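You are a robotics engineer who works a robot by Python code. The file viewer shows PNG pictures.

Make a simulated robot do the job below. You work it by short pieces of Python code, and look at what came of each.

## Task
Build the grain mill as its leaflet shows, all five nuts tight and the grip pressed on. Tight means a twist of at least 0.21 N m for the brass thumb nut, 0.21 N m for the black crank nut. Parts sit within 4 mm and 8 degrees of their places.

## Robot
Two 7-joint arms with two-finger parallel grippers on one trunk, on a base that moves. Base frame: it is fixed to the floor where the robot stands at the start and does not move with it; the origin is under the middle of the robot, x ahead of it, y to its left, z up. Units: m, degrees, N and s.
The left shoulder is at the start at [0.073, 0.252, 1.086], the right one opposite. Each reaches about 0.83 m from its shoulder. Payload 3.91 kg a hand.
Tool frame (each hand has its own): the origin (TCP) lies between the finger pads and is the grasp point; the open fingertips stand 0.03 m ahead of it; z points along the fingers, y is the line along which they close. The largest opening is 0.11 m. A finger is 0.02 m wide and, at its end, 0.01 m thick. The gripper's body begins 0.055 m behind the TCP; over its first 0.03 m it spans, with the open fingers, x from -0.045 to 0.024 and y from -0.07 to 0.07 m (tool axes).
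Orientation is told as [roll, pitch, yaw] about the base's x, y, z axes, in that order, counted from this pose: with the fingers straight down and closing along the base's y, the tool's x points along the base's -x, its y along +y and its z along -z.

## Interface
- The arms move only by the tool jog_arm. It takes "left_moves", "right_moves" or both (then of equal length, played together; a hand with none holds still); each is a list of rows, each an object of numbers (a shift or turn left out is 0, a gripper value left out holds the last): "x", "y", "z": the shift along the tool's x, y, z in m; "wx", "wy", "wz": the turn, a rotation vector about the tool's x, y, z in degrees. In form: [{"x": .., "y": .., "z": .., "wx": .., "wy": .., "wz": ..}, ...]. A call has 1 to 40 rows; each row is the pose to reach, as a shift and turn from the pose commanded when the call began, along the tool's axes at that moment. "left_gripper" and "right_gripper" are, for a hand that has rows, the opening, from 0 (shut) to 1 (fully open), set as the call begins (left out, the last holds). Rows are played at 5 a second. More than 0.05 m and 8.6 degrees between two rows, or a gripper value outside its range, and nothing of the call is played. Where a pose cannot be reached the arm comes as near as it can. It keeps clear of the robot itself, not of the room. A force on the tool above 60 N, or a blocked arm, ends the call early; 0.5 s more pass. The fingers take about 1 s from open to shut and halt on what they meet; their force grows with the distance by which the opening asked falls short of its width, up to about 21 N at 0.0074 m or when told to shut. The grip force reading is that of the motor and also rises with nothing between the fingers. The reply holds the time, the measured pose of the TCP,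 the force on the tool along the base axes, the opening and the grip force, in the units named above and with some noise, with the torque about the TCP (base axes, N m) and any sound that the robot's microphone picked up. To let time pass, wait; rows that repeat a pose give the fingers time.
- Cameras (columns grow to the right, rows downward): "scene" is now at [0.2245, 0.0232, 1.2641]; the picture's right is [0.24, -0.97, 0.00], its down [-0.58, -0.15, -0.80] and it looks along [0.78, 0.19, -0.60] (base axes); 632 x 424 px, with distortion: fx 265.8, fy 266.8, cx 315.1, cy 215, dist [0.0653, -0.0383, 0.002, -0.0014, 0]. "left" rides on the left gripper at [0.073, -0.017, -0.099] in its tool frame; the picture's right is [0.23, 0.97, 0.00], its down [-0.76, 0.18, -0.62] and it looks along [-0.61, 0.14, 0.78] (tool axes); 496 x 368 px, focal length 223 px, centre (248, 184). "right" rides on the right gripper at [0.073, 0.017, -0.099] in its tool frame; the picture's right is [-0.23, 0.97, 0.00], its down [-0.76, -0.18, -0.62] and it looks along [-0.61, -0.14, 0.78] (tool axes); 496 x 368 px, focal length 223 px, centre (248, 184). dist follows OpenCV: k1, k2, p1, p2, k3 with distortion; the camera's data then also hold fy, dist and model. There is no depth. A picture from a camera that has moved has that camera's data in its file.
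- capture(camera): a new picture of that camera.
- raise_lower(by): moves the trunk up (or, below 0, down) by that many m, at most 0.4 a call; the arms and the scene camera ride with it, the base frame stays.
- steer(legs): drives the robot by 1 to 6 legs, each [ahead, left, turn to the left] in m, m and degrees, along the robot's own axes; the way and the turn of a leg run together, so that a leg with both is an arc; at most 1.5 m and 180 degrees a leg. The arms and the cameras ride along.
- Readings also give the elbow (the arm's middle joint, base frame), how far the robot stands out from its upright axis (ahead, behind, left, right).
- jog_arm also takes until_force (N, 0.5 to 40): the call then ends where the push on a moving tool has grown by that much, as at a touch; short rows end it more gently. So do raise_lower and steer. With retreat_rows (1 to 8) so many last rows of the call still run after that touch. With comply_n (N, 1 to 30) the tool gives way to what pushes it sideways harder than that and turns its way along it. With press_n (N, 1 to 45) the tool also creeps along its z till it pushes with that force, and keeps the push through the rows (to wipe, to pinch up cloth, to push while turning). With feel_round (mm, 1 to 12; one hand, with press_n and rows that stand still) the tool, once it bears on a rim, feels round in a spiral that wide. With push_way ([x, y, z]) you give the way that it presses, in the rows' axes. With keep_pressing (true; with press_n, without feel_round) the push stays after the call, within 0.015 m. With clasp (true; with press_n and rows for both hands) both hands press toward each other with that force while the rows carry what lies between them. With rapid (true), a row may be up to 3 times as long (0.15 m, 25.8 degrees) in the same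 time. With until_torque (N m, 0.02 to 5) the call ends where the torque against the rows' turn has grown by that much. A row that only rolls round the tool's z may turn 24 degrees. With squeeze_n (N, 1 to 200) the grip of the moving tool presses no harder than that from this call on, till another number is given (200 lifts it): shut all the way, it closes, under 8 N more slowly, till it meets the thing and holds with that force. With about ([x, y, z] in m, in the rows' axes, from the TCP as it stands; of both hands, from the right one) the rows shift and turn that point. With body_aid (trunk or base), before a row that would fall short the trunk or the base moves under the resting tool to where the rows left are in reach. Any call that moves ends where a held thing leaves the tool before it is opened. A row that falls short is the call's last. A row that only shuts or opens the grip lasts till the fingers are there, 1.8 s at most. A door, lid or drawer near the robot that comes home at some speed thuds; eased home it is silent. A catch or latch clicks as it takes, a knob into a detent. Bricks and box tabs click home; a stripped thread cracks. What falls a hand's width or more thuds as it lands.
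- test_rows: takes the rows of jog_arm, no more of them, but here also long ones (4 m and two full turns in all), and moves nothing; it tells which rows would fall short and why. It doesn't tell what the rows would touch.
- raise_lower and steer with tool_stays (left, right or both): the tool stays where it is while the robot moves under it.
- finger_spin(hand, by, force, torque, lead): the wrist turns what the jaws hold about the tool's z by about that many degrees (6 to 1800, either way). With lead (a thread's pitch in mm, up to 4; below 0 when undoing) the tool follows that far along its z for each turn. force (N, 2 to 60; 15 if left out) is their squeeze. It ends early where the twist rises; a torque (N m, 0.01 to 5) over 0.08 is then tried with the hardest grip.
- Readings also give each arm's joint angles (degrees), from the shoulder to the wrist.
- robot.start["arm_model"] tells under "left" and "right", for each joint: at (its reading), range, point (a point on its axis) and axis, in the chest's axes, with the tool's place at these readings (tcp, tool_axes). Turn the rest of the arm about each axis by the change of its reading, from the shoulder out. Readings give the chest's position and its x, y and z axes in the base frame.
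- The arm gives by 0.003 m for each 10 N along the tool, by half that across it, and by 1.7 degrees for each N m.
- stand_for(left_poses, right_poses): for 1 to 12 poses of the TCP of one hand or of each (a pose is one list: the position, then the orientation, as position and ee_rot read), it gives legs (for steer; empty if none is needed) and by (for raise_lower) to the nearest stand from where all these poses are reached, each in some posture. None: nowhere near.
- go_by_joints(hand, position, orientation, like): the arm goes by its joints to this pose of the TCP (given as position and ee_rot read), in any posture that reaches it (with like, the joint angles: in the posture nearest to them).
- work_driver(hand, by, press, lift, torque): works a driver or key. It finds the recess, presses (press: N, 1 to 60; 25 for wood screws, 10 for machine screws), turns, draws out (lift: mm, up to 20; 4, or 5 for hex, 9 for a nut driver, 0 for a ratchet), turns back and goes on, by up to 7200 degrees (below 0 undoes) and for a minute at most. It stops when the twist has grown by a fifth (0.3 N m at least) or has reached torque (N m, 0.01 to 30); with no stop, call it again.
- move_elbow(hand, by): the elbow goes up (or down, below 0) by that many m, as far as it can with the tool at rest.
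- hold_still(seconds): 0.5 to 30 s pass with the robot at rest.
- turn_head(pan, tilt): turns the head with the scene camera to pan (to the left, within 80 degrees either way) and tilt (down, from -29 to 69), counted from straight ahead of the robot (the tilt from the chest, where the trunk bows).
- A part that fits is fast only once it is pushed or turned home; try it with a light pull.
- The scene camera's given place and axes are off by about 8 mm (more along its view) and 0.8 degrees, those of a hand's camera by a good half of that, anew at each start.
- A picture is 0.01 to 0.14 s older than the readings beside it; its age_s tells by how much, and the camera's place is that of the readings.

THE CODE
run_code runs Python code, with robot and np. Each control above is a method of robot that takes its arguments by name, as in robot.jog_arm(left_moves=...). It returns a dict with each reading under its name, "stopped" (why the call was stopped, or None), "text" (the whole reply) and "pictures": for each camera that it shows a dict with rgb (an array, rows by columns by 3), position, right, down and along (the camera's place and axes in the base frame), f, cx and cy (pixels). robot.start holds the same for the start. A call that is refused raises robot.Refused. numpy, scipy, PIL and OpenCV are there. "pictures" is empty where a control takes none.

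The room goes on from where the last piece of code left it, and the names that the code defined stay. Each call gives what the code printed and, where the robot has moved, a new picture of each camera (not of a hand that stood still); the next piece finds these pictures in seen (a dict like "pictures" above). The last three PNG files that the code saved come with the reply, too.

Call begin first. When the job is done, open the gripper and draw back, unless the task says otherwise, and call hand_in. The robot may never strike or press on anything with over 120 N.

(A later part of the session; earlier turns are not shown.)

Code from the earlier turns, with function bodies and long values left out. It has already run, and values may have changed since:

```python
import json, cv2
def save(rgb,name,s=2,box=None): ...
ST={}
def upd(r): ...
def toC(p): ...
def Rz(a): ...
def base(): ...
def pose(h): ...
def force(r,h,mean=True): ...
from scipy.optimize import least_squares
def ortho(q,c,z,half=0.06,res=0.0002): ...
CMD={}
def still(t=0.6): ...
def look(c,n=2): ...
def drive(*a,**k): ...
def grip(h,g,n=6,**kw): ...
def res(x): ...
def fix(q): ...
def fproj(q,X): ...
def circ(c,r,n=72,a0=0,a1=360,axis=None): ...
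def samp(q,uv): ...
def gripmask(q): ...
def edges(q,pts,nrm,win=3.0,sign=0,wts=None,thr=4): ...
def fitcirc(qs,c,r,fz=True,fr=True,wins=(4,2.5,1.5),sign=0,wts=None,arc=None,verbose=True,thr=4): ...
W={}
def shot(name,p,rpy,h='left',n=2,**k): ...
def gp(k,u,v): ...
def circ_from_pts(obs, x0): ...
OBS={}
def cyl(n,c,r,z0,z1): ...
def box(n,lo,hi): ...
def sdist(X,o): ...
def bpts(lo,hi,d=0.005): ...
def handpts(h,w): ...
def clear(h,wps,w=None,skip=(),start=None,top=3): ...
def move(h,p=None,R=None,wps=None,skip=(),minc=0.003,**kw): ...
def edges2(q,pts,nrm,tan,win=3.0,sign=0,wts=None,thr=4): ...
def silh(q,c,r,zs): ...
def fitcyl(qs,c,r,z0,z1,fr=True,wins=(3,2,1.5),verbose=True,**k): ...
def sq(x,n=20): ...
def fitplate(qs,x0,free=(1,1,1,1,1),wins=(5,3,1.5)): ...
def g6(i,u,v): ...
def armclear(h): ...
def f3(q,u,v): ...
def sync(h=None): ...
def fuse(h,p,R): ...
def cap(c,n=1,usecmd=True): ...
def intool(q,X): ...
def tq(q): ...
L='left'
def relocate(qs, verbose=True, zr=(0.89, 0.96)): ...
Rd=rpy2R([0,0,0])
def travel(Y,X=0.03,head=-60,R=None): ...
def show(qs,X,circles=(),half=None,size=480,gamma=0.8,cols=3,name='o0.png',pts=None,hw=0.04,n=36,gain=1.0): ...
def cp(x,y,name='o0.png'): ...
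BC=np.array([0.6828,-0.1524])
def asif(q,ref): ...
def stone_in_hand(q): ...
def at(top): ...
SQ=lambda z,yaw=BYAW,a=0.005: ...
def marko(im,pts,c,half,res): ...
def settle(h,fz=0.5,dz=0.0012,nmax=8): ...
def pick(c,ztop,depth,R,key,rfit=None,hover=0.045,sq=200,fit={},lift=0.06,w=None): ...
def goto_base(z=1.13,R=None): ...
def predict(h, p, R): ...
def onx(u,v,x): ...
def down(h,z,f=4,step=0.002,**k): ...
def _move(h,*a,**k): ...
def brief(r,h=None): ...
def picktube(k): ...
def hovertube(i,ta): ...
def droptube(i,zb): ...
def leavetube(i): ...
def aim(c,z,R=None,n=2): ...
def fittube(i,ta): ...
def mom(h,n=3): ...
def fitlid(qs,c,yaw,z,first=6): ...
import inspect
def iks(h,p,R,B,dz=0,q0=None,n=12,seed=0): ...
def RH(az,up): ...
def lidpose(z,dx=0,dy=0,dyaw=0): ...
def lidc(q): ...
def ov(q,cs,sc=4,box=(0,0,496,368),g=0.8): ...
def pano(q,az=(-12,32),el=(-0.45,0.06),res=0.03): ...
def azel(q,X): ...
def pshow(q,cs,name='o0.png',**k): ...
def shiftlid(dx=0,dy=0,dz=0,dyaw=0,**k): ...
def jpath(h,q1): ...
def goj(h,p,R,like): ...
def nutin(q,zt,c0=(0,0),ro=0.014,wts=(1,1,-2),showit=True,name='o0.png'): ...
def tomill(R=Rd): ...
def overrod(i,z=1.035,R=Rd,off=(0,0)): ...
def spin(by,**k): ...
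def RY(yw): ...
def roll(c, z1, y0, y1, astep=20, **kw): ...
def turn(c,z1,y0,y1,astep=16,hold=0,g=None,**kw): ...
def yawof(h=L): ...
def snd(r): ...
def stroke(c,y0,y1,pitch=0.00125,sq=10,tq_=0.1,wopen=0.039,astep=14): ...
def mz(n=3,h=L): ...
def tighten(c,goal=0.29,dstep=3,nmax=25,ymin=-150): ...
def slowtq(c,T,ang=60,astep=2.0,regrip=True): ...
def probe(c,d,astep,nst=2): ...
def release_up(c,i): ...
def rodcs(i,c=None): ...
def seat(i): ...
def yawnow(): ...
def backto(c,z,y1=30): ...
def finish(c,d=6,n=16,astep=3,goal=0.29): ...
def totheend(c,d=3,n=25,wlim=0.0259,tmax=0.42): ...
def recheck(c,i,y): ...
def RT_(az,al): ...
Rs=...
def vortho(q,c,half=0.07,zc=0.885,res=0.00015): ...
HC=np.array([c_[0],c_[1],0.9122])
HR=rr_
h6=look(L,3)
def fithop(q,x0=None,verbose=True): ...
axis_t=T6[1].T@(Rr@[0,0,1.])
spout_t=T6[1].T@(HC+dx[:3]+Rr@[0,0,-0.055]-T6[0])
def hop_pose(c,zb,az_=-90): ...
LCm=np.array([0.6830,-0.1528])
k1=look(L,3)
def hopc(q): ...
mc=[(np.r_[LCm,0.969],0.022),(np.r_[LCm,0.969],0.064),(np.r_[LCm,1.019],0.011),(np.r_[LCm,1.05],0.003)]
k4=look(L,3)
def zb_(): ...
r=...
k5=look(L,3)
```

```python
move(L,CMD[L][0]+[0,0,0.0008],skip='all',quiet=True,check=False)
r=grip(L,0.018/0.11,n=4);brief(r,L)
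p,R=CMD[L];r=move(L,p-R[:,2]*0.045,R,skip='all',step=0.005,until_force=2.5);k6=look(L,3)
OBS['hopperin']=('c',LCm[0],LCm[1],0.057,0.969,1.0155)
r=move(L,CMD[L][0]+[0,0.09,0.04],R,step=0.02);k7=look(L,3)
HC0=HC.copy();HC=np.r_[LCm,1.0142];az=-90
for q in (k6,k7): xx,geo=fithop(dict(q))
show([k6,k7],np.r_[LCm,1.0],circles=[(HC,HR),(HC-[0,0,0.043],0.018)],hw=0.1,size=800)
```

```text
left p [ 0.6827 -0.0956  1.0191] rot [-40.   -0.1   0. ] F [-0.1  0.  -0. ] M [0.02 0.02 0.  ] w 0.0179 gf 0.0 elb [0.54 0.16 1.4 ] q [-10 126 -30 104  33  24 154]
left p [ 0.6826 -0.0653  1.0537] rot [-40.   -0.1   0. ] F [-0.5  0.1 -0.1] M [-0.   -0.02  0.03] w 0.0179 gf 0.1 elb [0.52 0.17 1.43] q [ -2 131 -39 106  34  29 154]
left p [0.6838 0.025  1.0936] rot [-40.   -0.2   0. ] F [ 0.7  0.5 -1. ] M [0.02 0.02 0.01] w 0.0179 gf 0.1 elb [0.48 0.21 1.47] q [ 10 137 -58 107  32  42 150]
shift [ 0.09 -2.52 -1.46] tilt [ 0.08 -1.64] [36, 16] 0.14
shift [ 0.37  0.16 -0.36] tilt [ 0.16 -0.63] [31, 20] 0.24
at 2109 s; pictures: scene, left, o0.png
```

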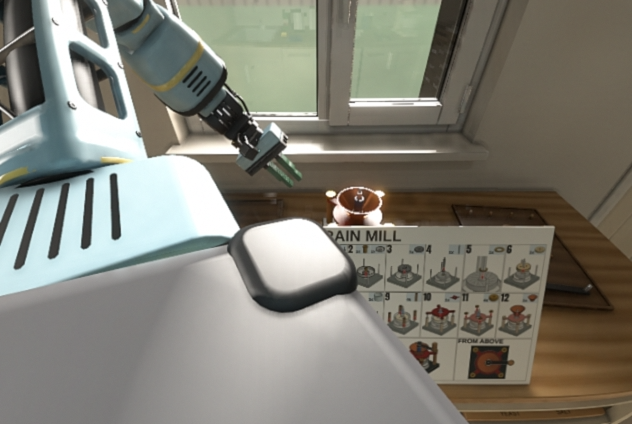

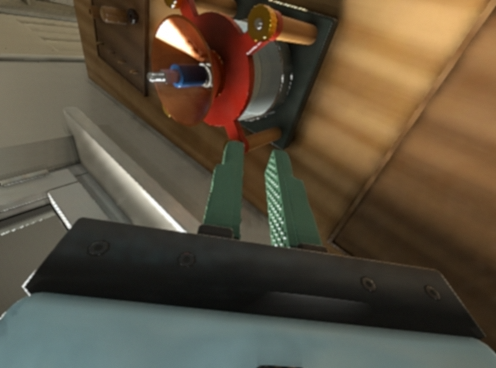

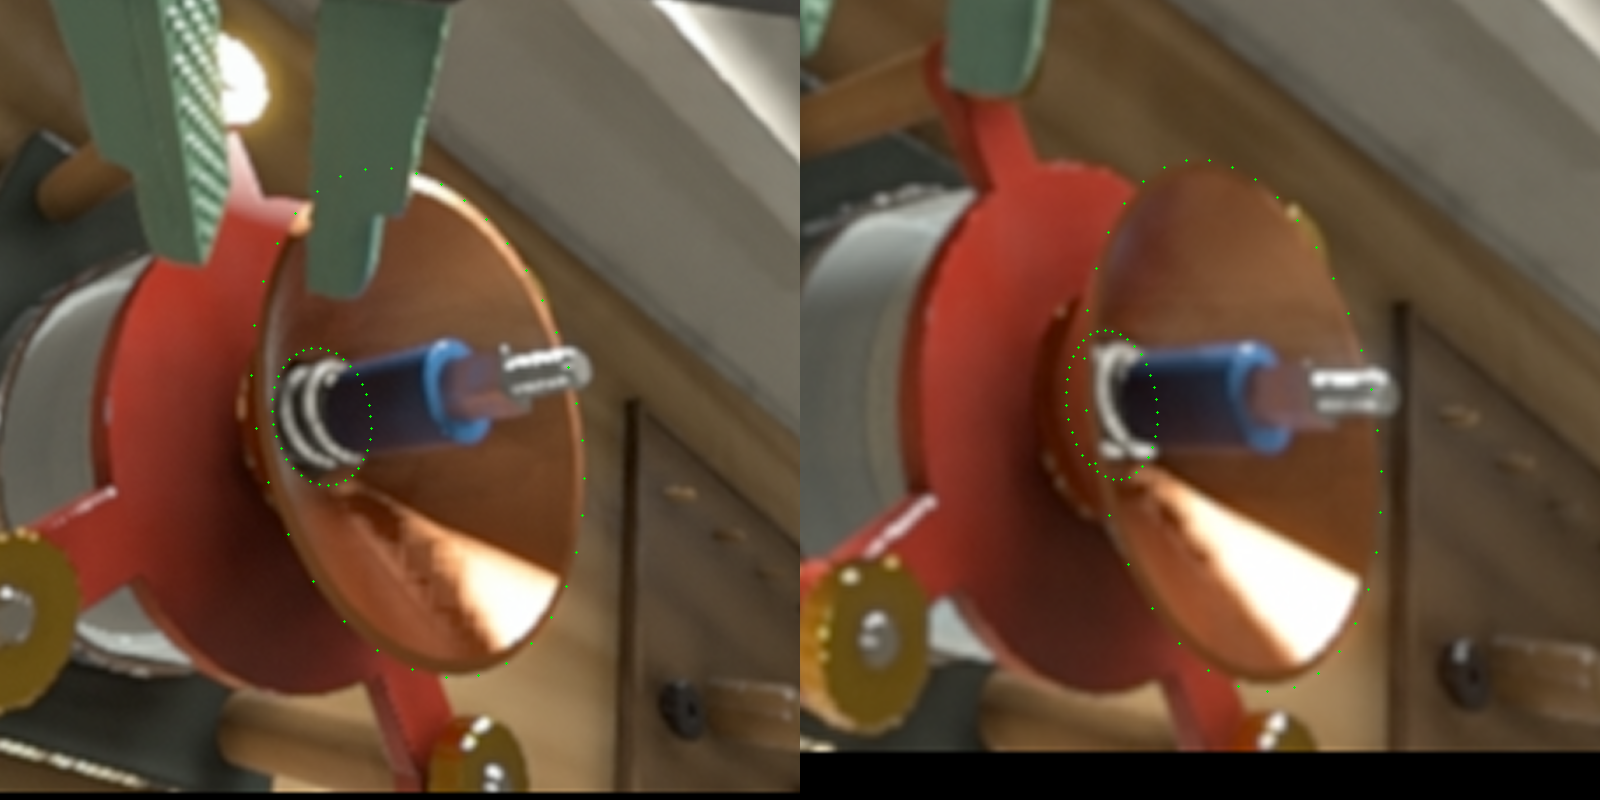

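```python
x,y,a=base()
r=move(L,[0.66,0.12,1.15],CMD[L][1],quiet=True)
o=iks(L,np.array([0.66,0.12,1.15]),Rd,(x,y,a),q0=np.array([60,110,-50,110,105,-90,65.]));print(o,ST['left_joint angles'])
qq=o[0][1];jp=jpath(L,qq);print(jp)
if jp[0][1]>0.06: r=goj(L,[0.66,0.12,1.15],Rd,qq)
print({k:(v['name'],np.round(v['position'],2)) for k,v in W.items() if isinstance(v,dict) and 'position' in v})
```

```text
[(25.5, array([ 68., 119., -56., 110., 106., -89.,  56.]), array([0.46, 0.36, 1.33]), array([0.66, 0.12, 1.34]))] [19.4, 145.3, -74.4, 106.9, 27.3, 55.7, 146.6]
[('wall', 0.11), ('sill', 0.111), ('leaflet', 0.147)]
left p [0.6609 0.1202 1.1521] rot [-0.1  0.2 -0.1] F [-0.3 -0.6  0.7] M [-0.01  0.02  0.02] w 0.0179 gf 0.1 elb [0.46 0.35 1.34] q [ 67 121 -55 110 108 -88  54]
{'a': ('left', array([0.51, 0.18, 1.15])), 'b': ('left', array([0.5 , 0.22, 1.13])), 'c': ('left', array([0.45, 0.34, 1.1 ])), 'd': ('left', array([0.5 , 0.43, 1.1 ])), 'e': ('left', array([0.63, 0.34, 1.08])), 'f': ('left', array([0.74, 0.22, 1.09])), 'g': ('left', array([0.69, 0.15, 1.07])), 'h': ('left', array([0.72, 0.23, 1.08])), 'i': ('left', array([0.51, 0.26, 1.13])), 'b0': ('left', array([ 0.56, -0.62,  1.07])), 'b1': ('left', array([ 0.51, -0.66,  1.04])), 'b2': ('left', array([ 0.68, -0.24,  1.15])), 'b3': ('left', array([ 0.55, -0.17,  1.13])), 'b4': ('left', array([ 0.66, -0.  ,  1.12])), 'b5': ('left', array([ 0.77, -0.04,  1.17])), 'r0': ('left', array([ 0.57, -0.64,  1.23])), 'r1': ('left', array([ 0.62, -0.53,  1.22])), 'r2': ('left', array([ 0.64, -0.78,  1.23])), 'u0': ('left', array([ 0.61, -0.62,  1.06])), 'u1': ('left', array([ 0.68, -0.62,  1.05])), 'v': ('left', array([ 0.54, -0.17,  1.01])), 'p0': ('left', array([0.38, 0.33, 1.02])), 'p1': ('left', array([0.43, 0.33, 1.04])), 'p2':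 ('left', array([0.49, 0.48, 1.02])), 's0': ('left', array([ 0.56, -0.72,  1.14])), 's1': ('left', array([ 0.68, -0.56,  1.14])), 's2': ('left', array([ 0.64, -0.67,  1.16])), 'h1': ('left', array([0.61, 0.34, 1.04])), 'w0': ('left', array([ 0.67, -0.7 ,  1.1 ])), 'w1': ('left', array([ 0.68, -0.58,  1.1 ])), 'gb': ('left', array([0.66, 0.02, 1.12])), 'w2': ('left', array([ 0.72, -0.55,  1.11])), 'l0': ('left', array([0.69, 0.15, 1.1 ])), 'l1': ('left', array([0.67, 0.26, 1.04])), 'l2': ('left', array([0.76, 0.27, 1.09])), 'l3': ('left', array([0.69, 0.05, 1.05])), 'e0': ('left', array([0.37, 0.25, 1.12])), 'e1': ('left', array([0.35, 0.38, 1.08])), 'k0': ('left', array([0.26, 0.29, 1.1 ])), 'k1': ('left', array([0.31, 0.37, 1.1 ])), 'k2': ('left', array([0.34, 0.23, 1.1 ])), 'a0': ('left', array([ 0.65, -0.17,  1.21])), 'a1': ('left', array([ 0.68, -0.19,  1.21])), 'h0': ('left', array([0.7 , 0.34, 1.09]))}
at 2115 s; pictures: scene, left
```

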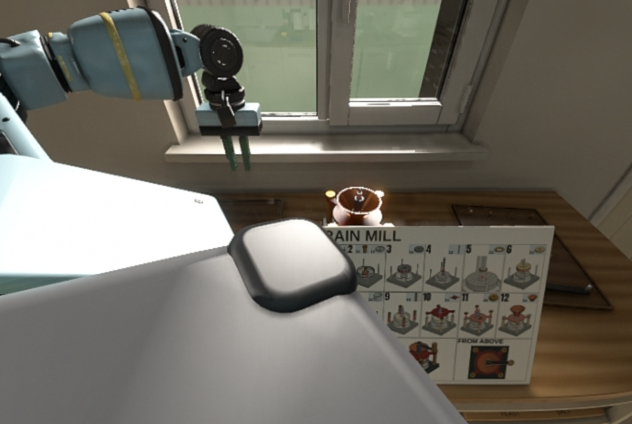

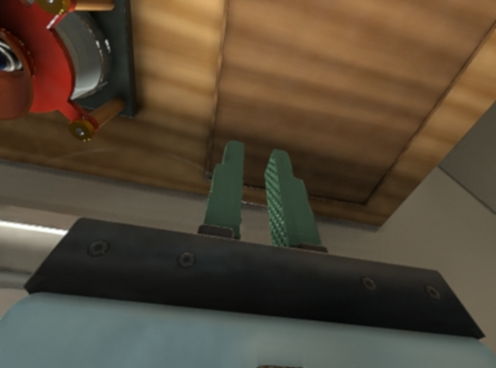

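```python
found=[]
def scan(name,v,d=0):
    if isinstance(v,dict) and 'rgb' in v and 'position' in v:
        p=np.array(v['position'])
        if v.get('name')!='scene' and p[0]<0.42 and -0.55<p[1]<0.1 and p[2]<1.25: found.append((name,v))
    elif d<2 and isinstance(v,dict):
        for k,w in list(v.items()): scan(name+'.'+str(k),w,d+1)
    elif d<2 and isinstance(v,(list,tuple)):
        for k,w in enumerate(v): scan(name+'[%d]'%k,w,d+1)
for k,v in list(globals().items()):
    if k not in('found','__builtins__','seen'): scan(k,v)
for n,v in found: print(n,v.get('name'),np.round(v['position'],3),np.round(v['along'],2))
import glob,os;print(os.getcwd(),glob.glob('*.png'))
```

```text
P.r0 None [ 0.275 -0.49   1.207] [ 0.61 -0.14 -0.78]
P.L1 None [ 0.275 -0.048  1.129] [ 0.9   0.35 -0.26]
P.LA0 None [ 0.299 -0.051  1.132] [ 0.9   0.35 -0.26]
P.LA1 None [ 0.321 -0.149  1.134] [ 0.9   0.34 -0.26]
P.LB0 None [ 0.272 -0.148  1.063] [ 0.9   0.34 -0.26]
P.LB1 None [ 0.253 -0.063  1.062] [ 0.9   0.35 -0.26]
P.LB2 None [ 0.215 -0.071  1.   ] [ 0.9   0.35 -0.26]
P.LB3 None [ 0.232 -0.157  0.998] [ 0.9   0.34 -0.26]
P.RA0 None [ 0.36  -0.294  1.135] [ 0.96  0.07 -0.25]
P.RA1 None [ 0.339 -0.207  1.139] [ 0.96  0.07 -0.26]
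P.RA2 None [ 0.312 -0.295  1.066] [ 0.96  0.07 -0.26]
P.RA3 None [ 0.27  -0.302  0.993] [ 0.96  0.06 -0.26]
tg left [-0.075 -0.021  0.096] [ 0.6   0.13 -0.79]
/workdir/runs/start0 ['a.png', 'o0.png', 'o1.png', 'o2.png']
at 2115 s; pictures: none, as the robot has not moved
```

```python
fd=dict(found)
for i,n in enumerate(('P.LB2','P.RA2','P.RA3')):
    im=np.clip(fd[n]['rgb'],0,255).astype(np.uint8)[::-1,::-1]
    save(cv2.resize(im[100:],None,fx=3.4,fy=3.4,interpolation=cv2.INTER_CUBIC),'o%d.png'%i,1)
```

```text
at 2115 s; pictures: o0.png, o1.png, o2.png
```

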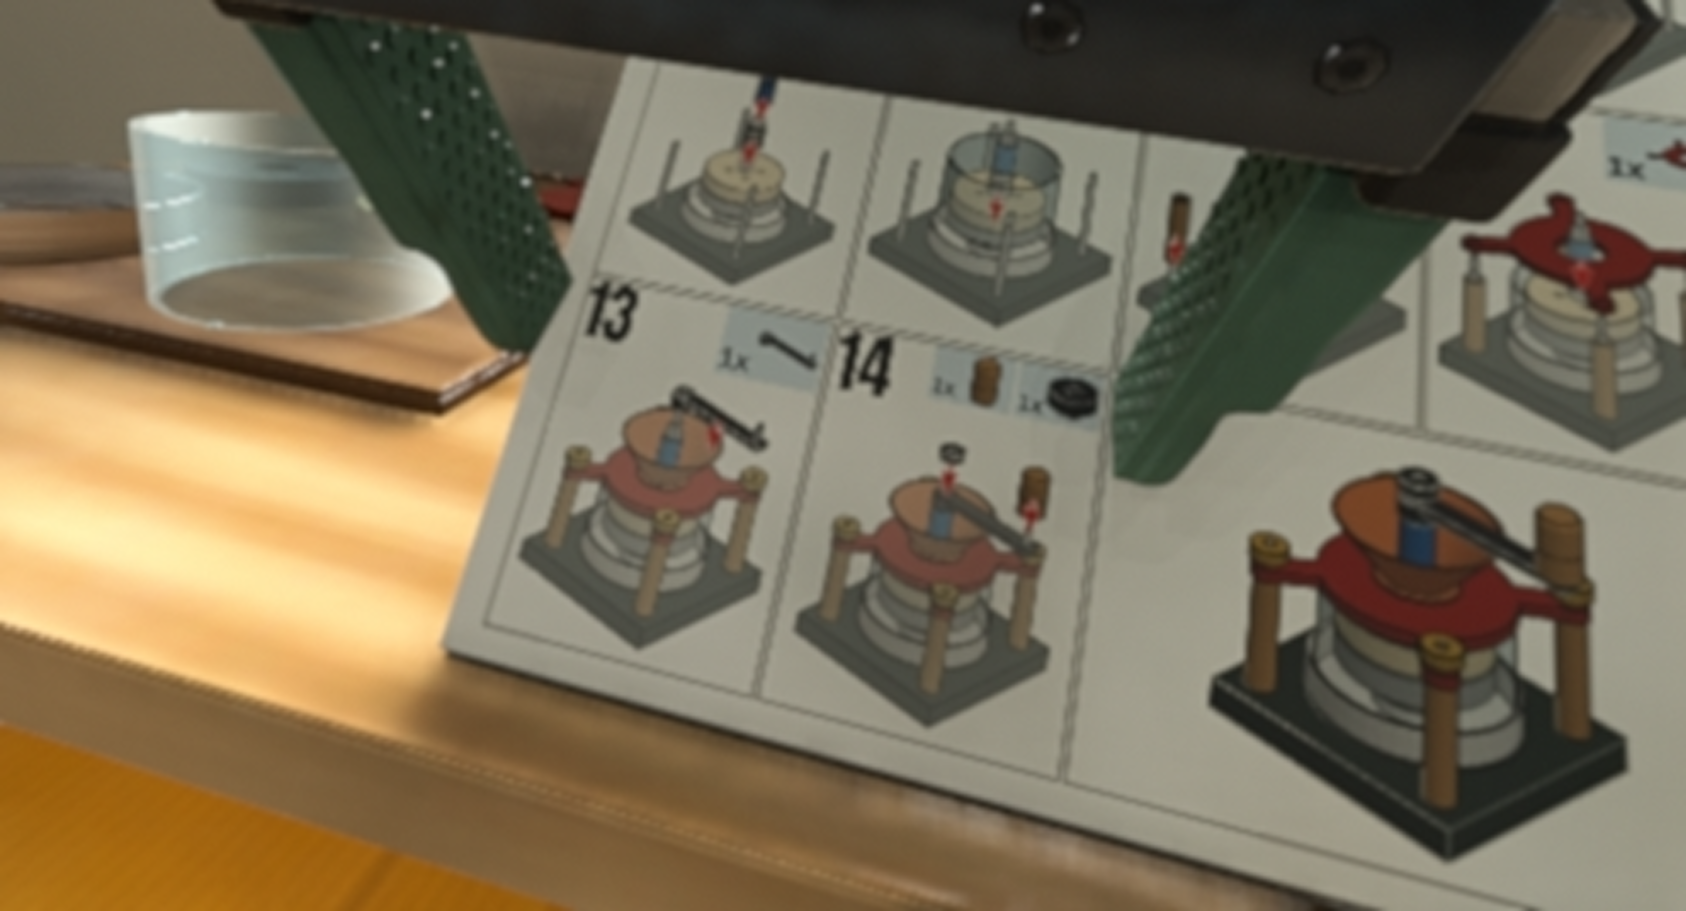

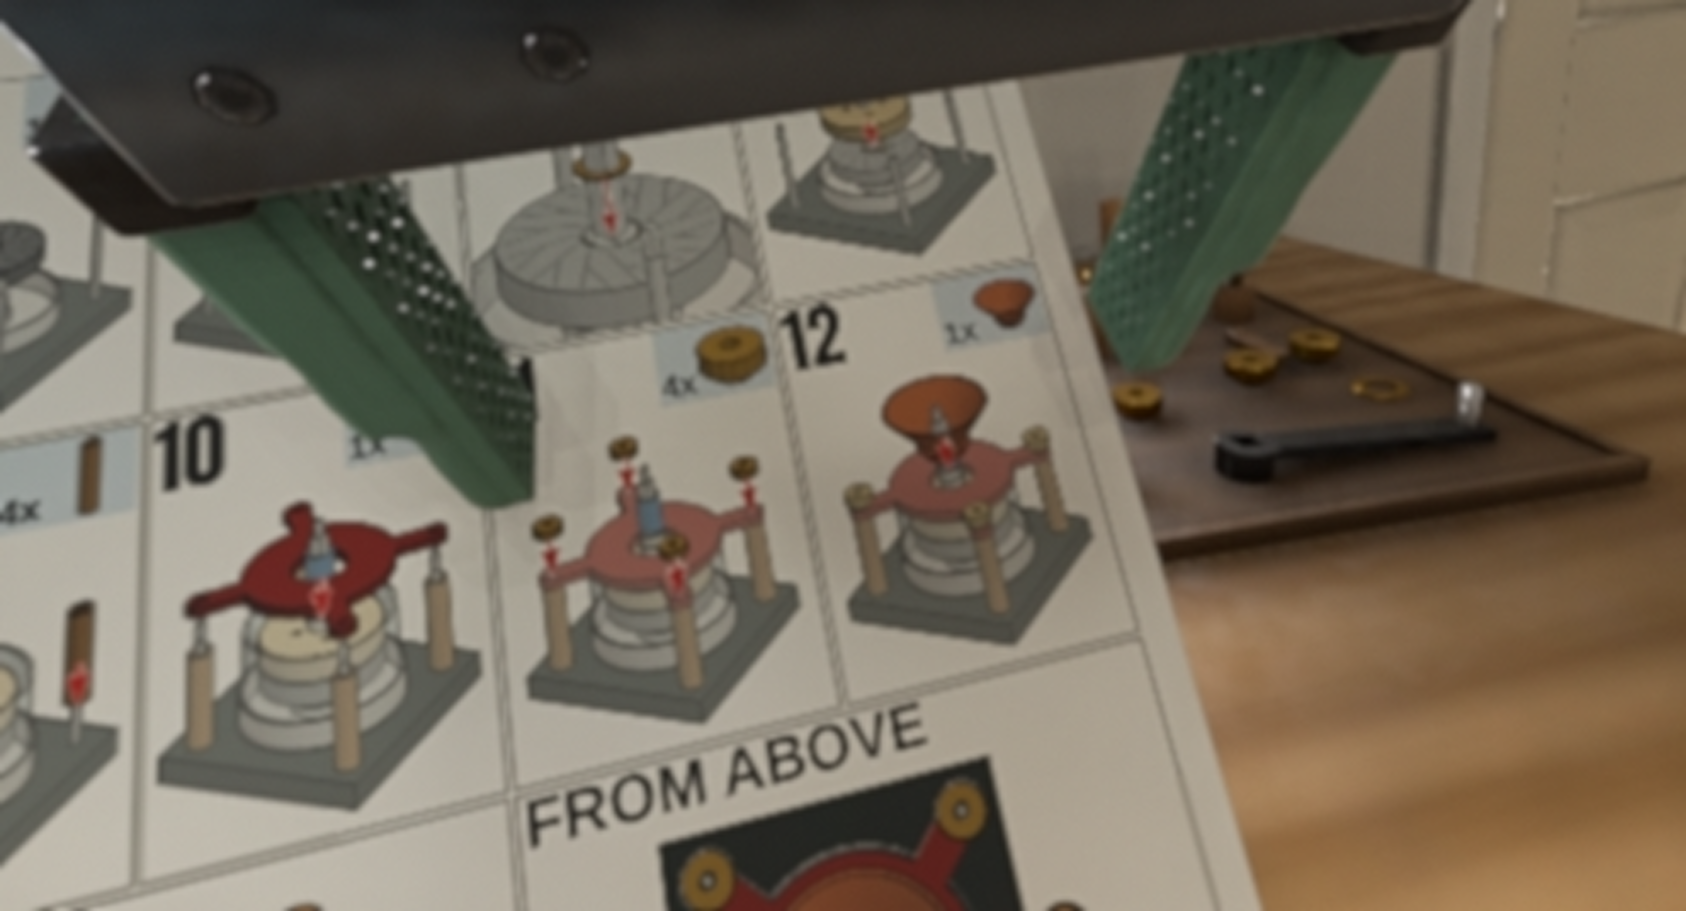

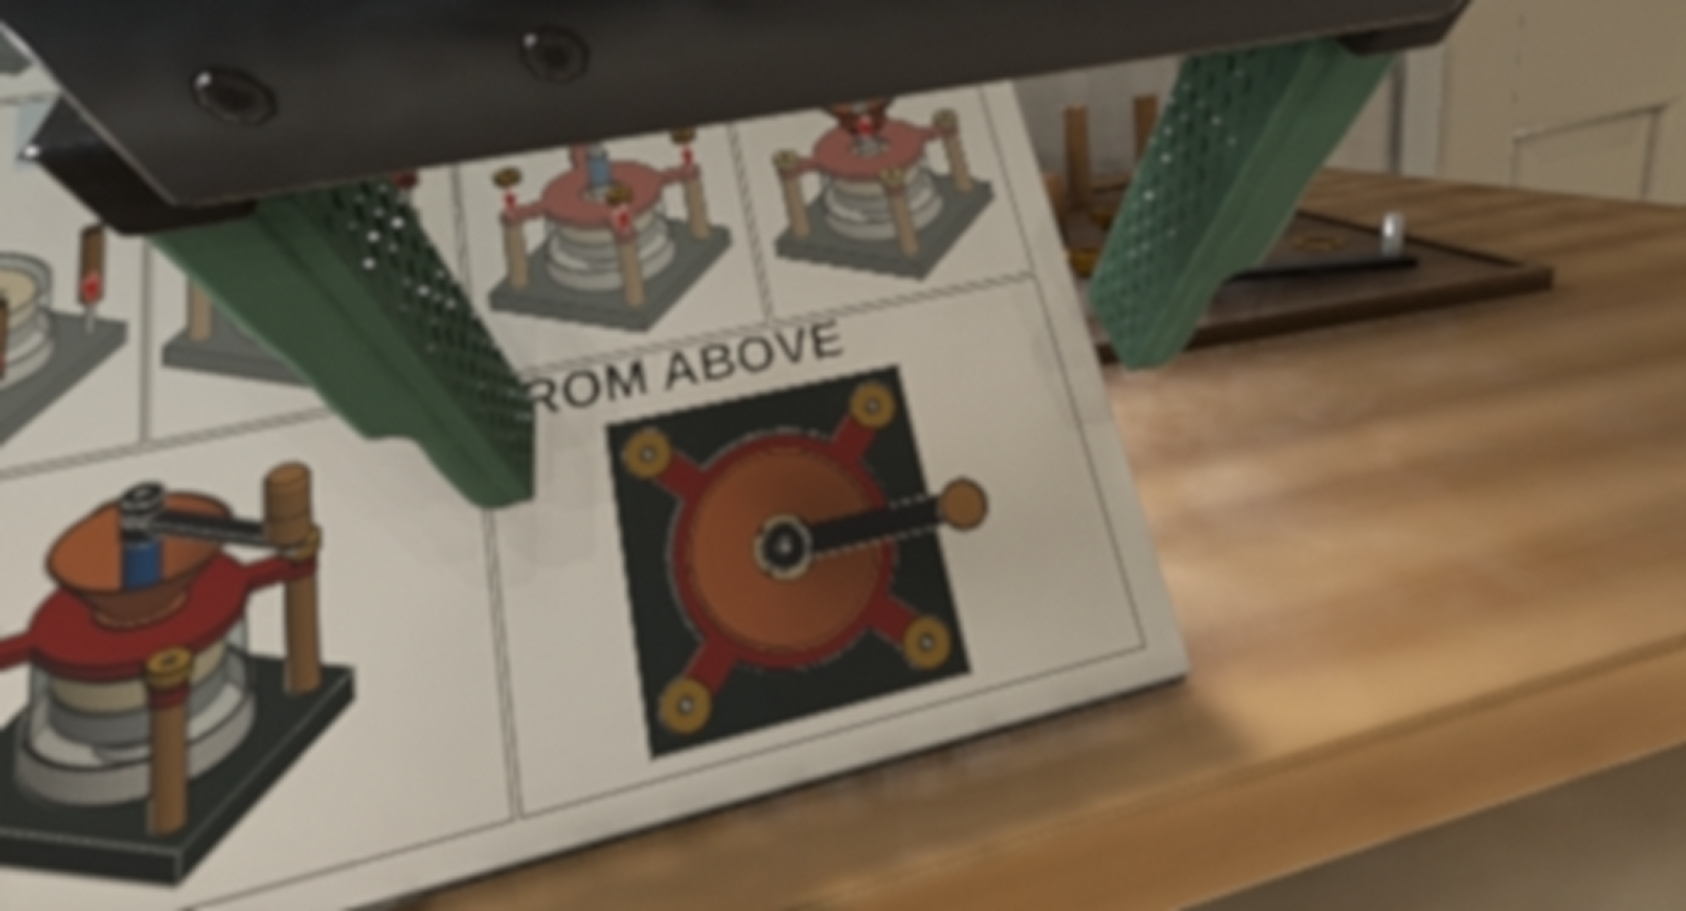

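```python
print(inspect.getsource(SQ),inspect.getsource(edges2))
r=drive(0.03,-0.05,-60)
move(L,[0.70,-0.10,1.15],Rd,quiet=True,grip=0.5)
s0=shot('s0',[0.735,-0.14,1.085],[0,0,0]);s1=shot('s1',[0.683,-0.19,1.085],[0,0,-90]);print(ST['left_joint angles'],armclear(L))
def sqpts(c,z,yaw,a=0.005,n=10):
    t=np.linspace(-a,a,n);P=np.vstack([np.c_[t,t*0+a],np.c_[t,t*0-a],np.c_[t*0+a,t],np.c_[t*0-a,t]]);return np.c_[P,P[:,0]*0]@Rz(yaw).T+np.r_[c[:2],z]
def oshow(q,c,z,half,res,pts=None,g=0.6,gain=1.0):
    im=np.clip(ortho({**q,'rgb':q['rgb'].astype(np.float32)},c,z,half,res)*gain,0,255);im=(255*(im/255)**g).astype(np.uint8).copy()
    if pts is not None:
        for P in pts: cv2.circle(im,(int(round((c[1]-P[1]+half)/res-.5)),int(round((c[0]-P[0]+half)/res-.5))),1,(0,255,0),-1)
    return im
save(np.hstack([oshow(q,BC,1.0353,0.018,0.00005,sqpts(BC,0,-0.8)) for q in (s0,s1)]),'o0.png',1)
```

```text
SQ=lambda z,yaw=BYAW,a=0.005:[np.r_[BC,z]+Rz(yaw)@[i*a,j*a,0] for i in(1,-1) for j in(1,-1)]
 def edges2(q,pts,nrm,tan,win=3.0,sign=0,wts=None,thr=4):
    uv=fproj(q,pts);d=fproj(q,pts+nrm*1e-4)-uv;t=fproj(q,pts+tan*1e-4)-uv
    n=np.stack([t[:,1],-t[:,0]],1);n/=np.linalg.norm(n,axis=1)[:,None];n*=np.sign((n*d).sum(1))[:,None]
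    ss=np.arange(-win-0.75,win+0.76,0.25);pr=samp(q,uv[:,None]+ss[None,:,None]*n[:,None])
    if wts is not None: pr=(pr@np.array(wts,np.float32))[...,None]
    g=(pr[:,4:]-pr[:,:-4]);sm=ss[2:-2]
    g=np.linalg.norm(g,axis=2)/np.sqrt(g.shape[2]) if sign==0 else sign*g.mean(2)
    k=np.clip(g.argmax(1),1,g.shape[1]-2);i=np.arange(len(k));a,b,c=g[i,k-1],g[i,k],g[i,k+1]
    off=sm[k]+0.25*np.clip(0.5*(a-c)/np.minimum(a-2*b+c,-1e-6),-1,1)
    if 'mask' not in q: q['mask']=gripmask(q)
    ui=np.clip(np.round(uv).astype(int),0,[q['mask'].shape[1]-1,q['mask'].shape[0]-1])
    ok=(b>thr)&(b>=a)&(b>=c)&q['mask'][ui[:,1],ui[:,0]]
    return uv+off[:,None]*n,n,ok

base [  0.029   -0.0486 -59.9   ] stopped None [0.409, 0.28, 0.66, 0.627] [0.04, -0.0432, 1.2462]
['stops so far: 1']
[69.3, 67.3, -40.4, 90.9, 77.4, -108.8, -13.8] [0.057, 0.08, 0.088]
at 2124 s; pictures: scene, right, left, o0.png
```

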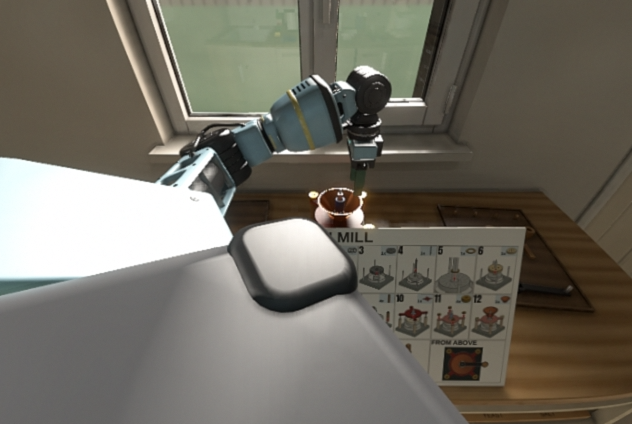

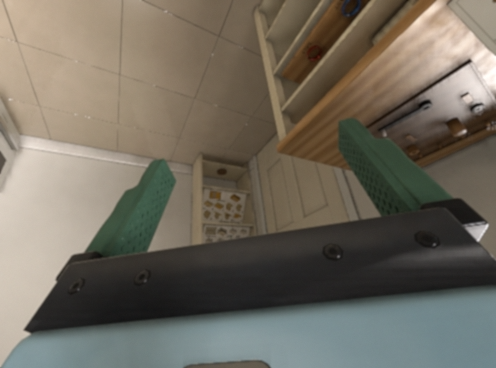

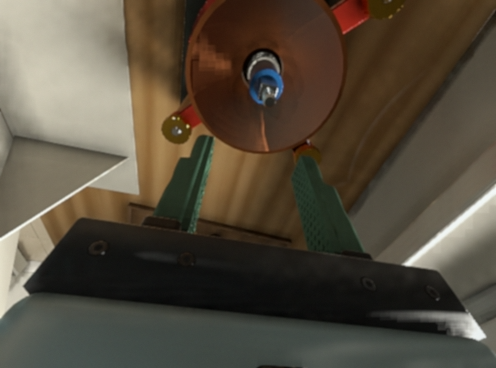

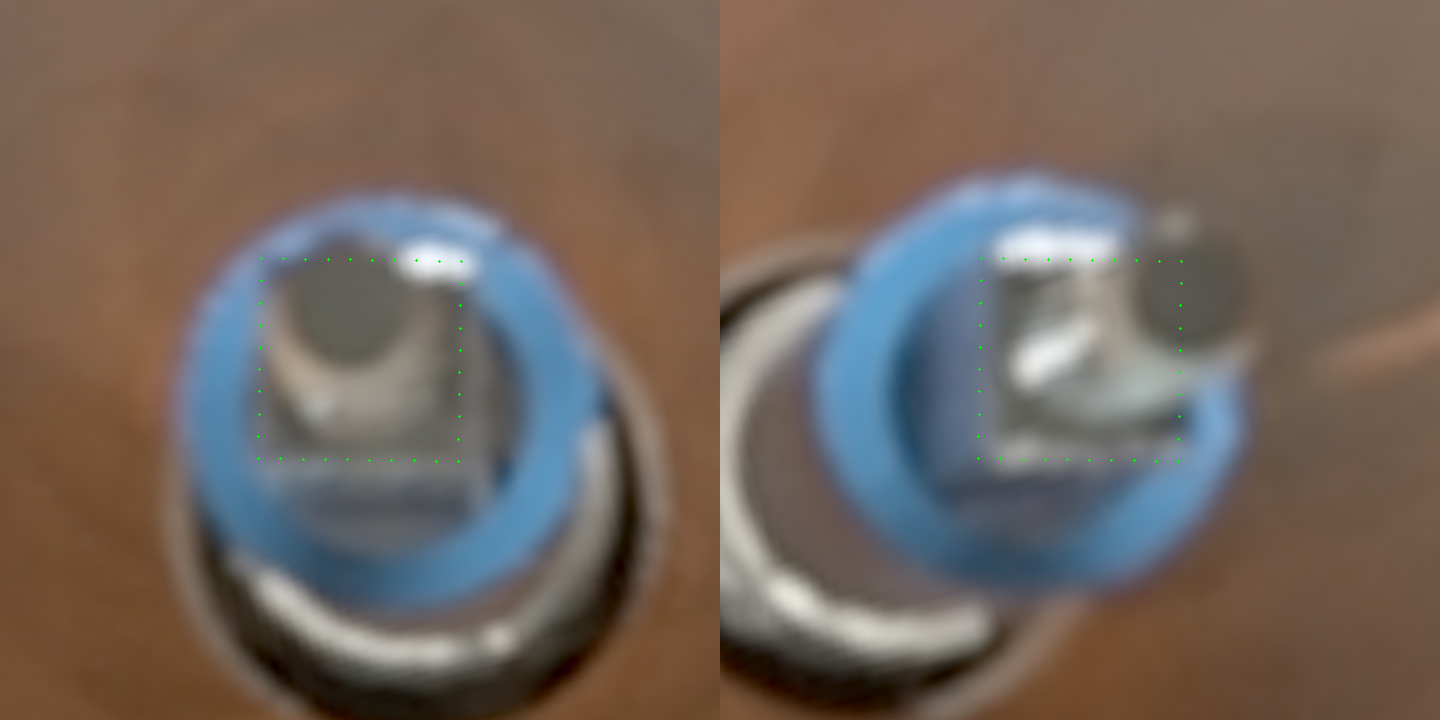

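```python
move(L,[0.66,-0.10,1.15],RY(-45),quiet=True);print(armclear(L))
def elbowup(z=1.36,n=4):
    for i in range(n):
        ez=toC(ST['left_elbow'])[2]
        if ez>z-0.01: break
        p=CMD[L];r=upd(robot.move_elbow(hand='left',by=float(min(0.12,z-ez))));still(0.6)
        if np.linalg.norm(pose(L)[0]-p[0])>0.002: sync(L)
        if toC(ST['left_elbow'])[2]<ez+0.005: break
    print('elbow',toC(ST['left_elbow']).round(2),ST['left_joint angles'],armclear(L))
move(L,[0.65,-0.06,1.20],Rd,quiet=True);elbowup(1.38)
r=travel(-0.74,R=Rd);brief(r,L)
Rk=RY(-96)
move(L,[0.58,-0.68,1.08],Rk,quiet=True);print(armclear(L),ST['left_joint angles'])
for p in ([0.522,-0.615,0.97],[0.522,-0.615,0.89]): print(predict(L,np.array(p),Rk))
```

```text
[0.12, 0.157, 0.148]
elbow [0.51 0.22 1.39] [28.9, 116.1, -12.5, 105.8, 115.4, -88.5, 68.9] [0.182, 0.272, 0.232]
base [  0.0294  -0.742  -60.1   ] stopped None [0.412, 0.28, 0.62, 0.629] [0.1908, -0.7208, 1.2464]
['stops so far: 1']
left p [ 0.6499 -0.7507  1.2212] rot [-0.1 -0.2 -0.2] F [-0.7 -0.2 -0.4] M [-0.    0.03 -0.01] w 0.0549 gf 0.0 elb [ 0.51 -0.48  1.39] q [ 28 117 -10 104 117 -91  68]
[0.153, 0.159, 0.15] [57.4, 120.6, -55.7, 130.0, 102.8, -72.1, -21.7]
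([0.161, 0.168, 0.079], array([ 55., 125., -84., 140.,  81., -49., -16.]), array([ 0.45, -0.39,  1.36]))
([0.123, 0.123, 0.045], array([ 50., 113., -92., 133.,  64., -41.,  -4.]), array([ 0.5 , -0.42,  1.32]))
at 2139 s; pictures: scene, right, left
```

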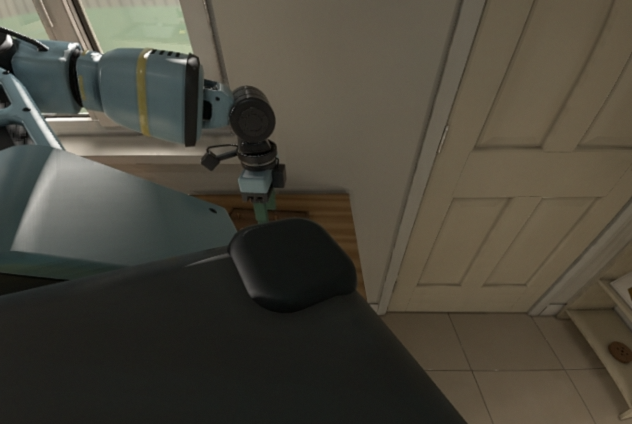

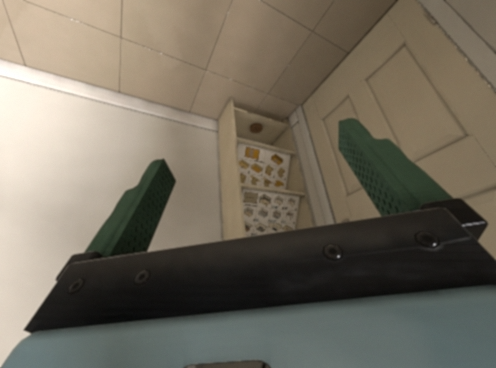

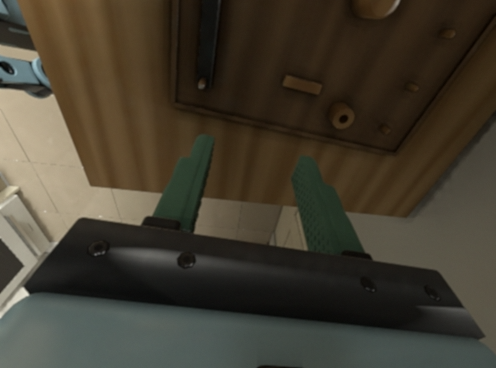

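```python
move(L,[0.53,-0.63,0.97],Rk,quiet=True,grip=0.7);print(armclear(L))
c0_=shot('c0',[0.524,-0.615,0.94],[0,0,-96]);print(armclear(L),ST['left_joint angles'])
move(L,[0.58,-0.65,0.97],RY(-150),quiet=True)
Rs2=Rz(-180)@Rs
wps=[(np.array([0.58,-0.65,0.96]),RY(-179)),(np.array([0.585,-0.645,0.92]),Rs2)];print(clear(L,wps),predict(L,*wps[-1]))
move(L,wps=wps,quiet=True,step=0.02,grip=1.0);c1_=look(L,4);print(armclear(L),ST['left_joint angles'],c1_['position'])
save(oshow(c0_,[0.52,-0.63],0.872,0.08,0.00016,g=0.55,gain=1.3),'o0.png',1)
save(vortho(c1_,np.array([0.5205,-0.63]),half=0.08,zc=0.875,res=0.00011),'o1.png',1)
```

```text
[0.153, 0.159, 0.086]
[0.148, 0.153, 0.065] [51.5, 120.2, -86.0, 137.3, 74.2, -45.2, -11.1]
[('grip', 0.0215), ('counter', 0.032), ('crank', 0.0336)] ([0.076, 0.071, 0.079], array([  53.,   97.,  -80.,   92.,  128.,  -81., -140.]), array([ 0.55, -0.47,  1.25]))
[0.078, 0.073, 0.081] [49.1, 96.6, -76.5, 92.1, 128.7, -80.1, -140.3] [ 0.7035 -0.6243  0.9398]
at 2148 s; pictures: scene, left, o0.png, o1.png
```

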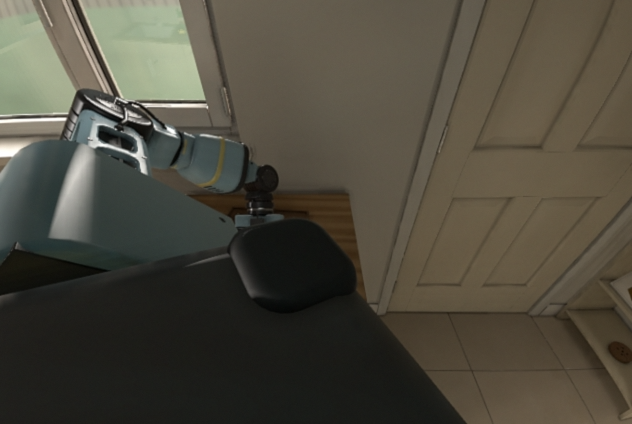

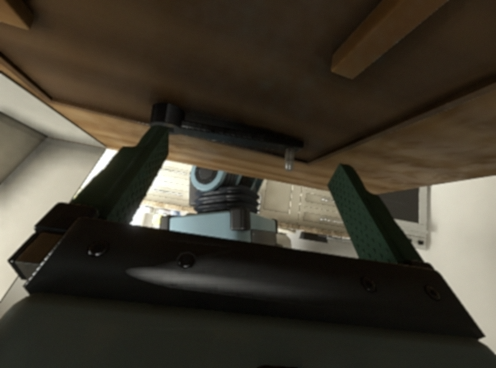

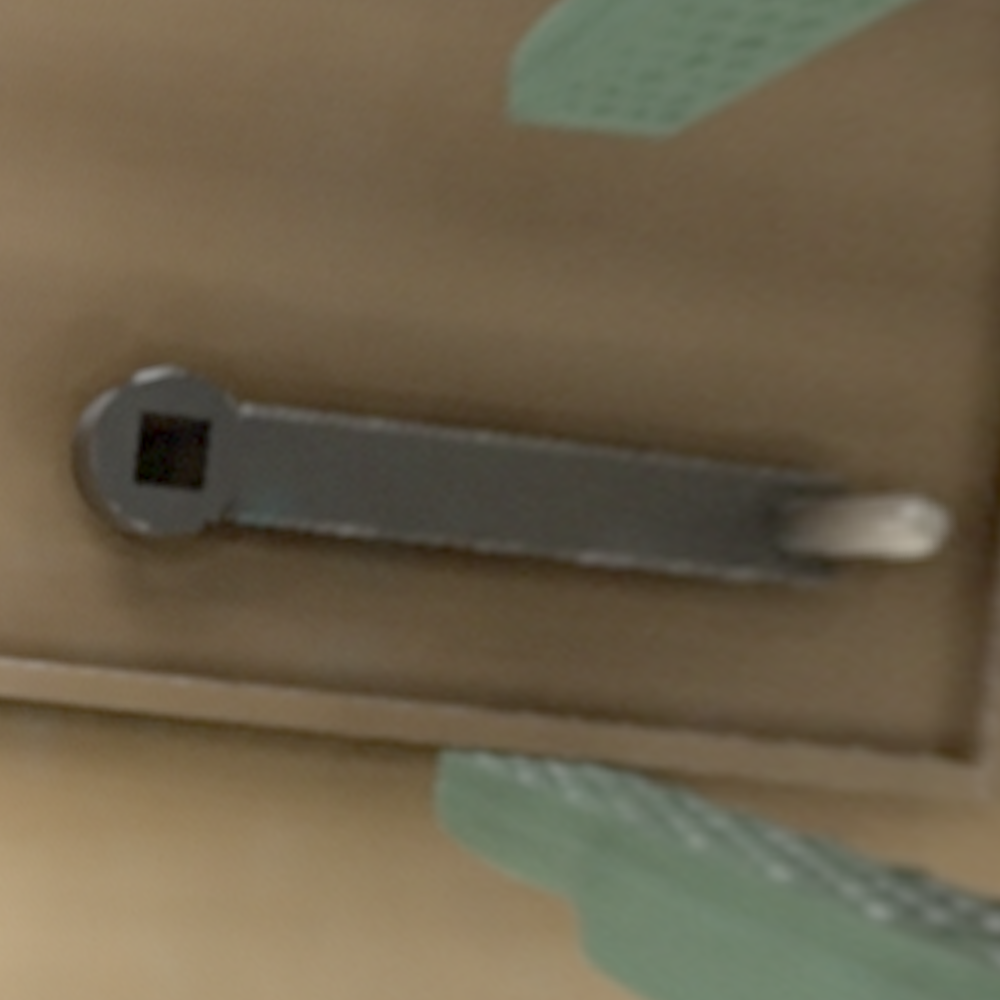

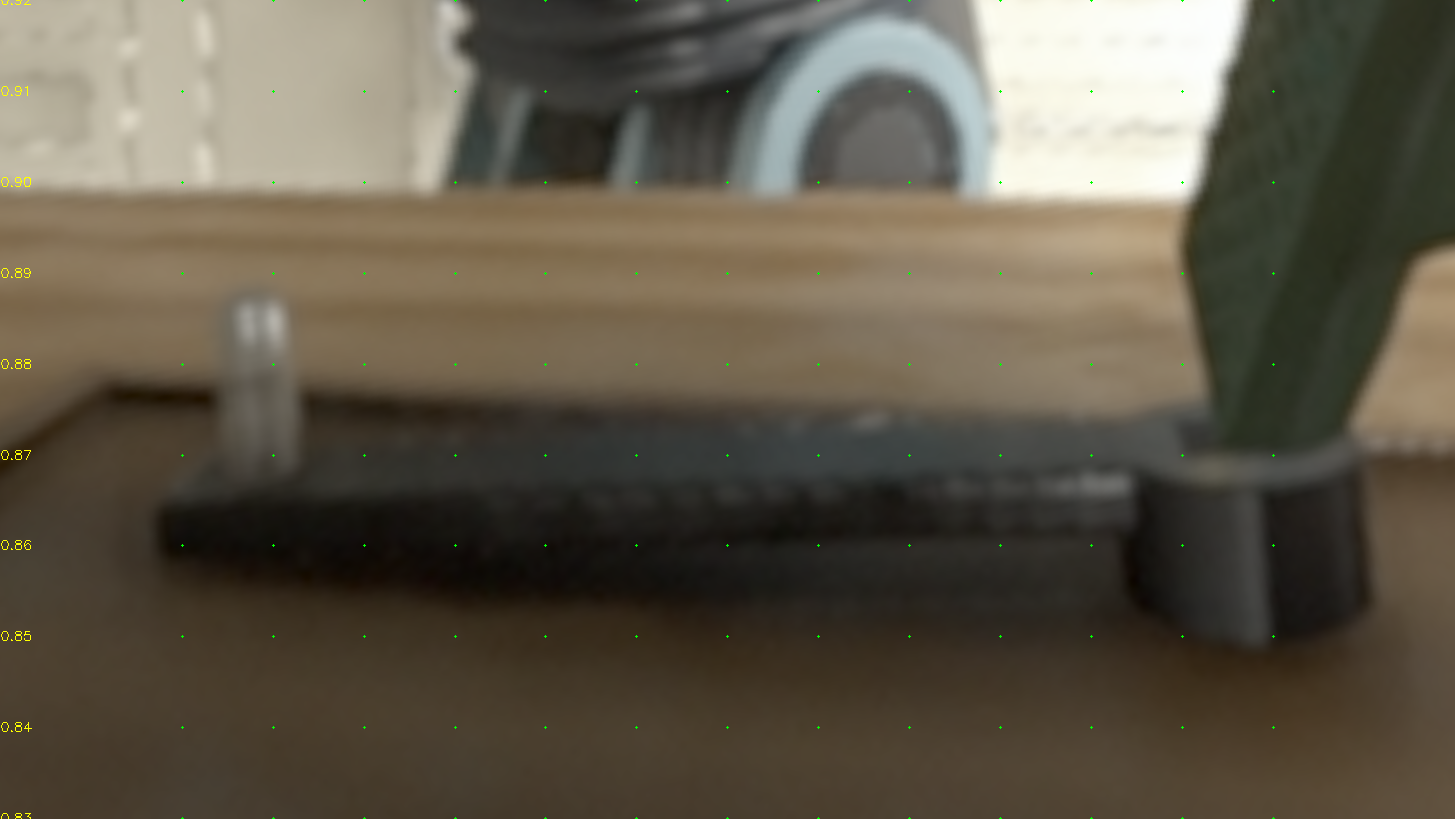

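```python
def KR(yaw,tilt):
    e1=np.array([np.cos(np.radians(yaw))*np.cos(np.radians(tilt)),np.sin(np.radians(yaw))*np.cos(np.radians(tilt)),-np.sin(np.radians(tilt))]);e2=np.array([-np.sin(np.radians(yaw)),np.cos(np.radians(yaw)),0]);return np.stack([e1,e2,np.cross(e1,e2)],1)
LP=0.110
def kmodel(o,K,full=True):
    s=np.linspace(0.011,0.12,30);P=[sqpts([0,0],0,0,0.0057,7),circ([0,0,0],0.013,36),circ([LP,0,0.02],0.0035,12),circ([LP,0,0],0.0045,16)]
    P+=[np.c_[s,s*0+w,s*0+h] for w in(-0.009,0.009) for h in((0,-0.006) if full else (0,))]
    if full: P.append(circ([0,0,-0.016],0.013,36))
    return np.vstack(P)@K.T+o
def fitsq(qs,o,K,a=0.0057,free=(0,1),wins=(3,2,1.5),arm=True):
    x=np.zeros(6);t=np.linspace(-0.7*a,0.7*a,10);s=np.linspace(0.016,0.032,10);s2=np.r_[s,np.linspace(0.06,0.095,12)] if arm else s
    P=np.vstack([np.c_[t,t*0+a],np.c_[t,t*0-a],np.c_[t*0+a,t],np.c_[t*0-a,t]]);N=np.repeat([[0,1],[0,-1],[1,0],[-1,0]],10,0);P=np.c_[P,P[:,0]*0];N=np.c_[N,N[:,0]*0.];Tn=np.cross(N,[0,0,1.])
    def geo(x): Kk=Rz(np.degrees(x[3]))@K;return (P*(1+x[4]))@Kk.T+o+x[:3],N@Kk.T,Tn@Kk.T
    fr=list(free)+[3,4]
    for win in wins:
        D=[edges2(q,*geo(x),win,1,(.33,.33,.33),1.5) for q in qs]
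        def rs(y):
            z=x.copy();z[fr]=y;return np.concatenate([((fproj(q,geo(z)[0])-e)*n).sum(1)[ok] for q,(e,n,ok) in zip(qs,D)])
        s_=least_squares(rs,x[fr],x_scale=[0.001]*len(free)+[0.02,0.05],loss='cauchy',f_scale=0.4);x[fr]=s_.x
    print('square',(o+x[:3]).round(4),'dyaw',np.degrees(x[3]).round(2),'side',round(2*a*(1+x[4]),4),[int(d[2].sum()) for d in D],np.median(np.abs(s_.fun)).round(2));return o+x[:3],np.degrees(x[3])
K0=KR(-96,5.3);KO,dy=fitsq([c0_],np.array([0.5276,-0.5772,0.874]),K0)
show([c0_,c1_],KO+K0[:,0]*0.055,pts=kmodel(KO,K0),hw=0.08,size=950,gamma=0.55,gain=1.3)
```

```text
square [ 0.5275 -0.5771  0.874 ] dyaw -0.42 side 0.0116 [40] 0.07
at 2148 s; pictures: o0.png
```

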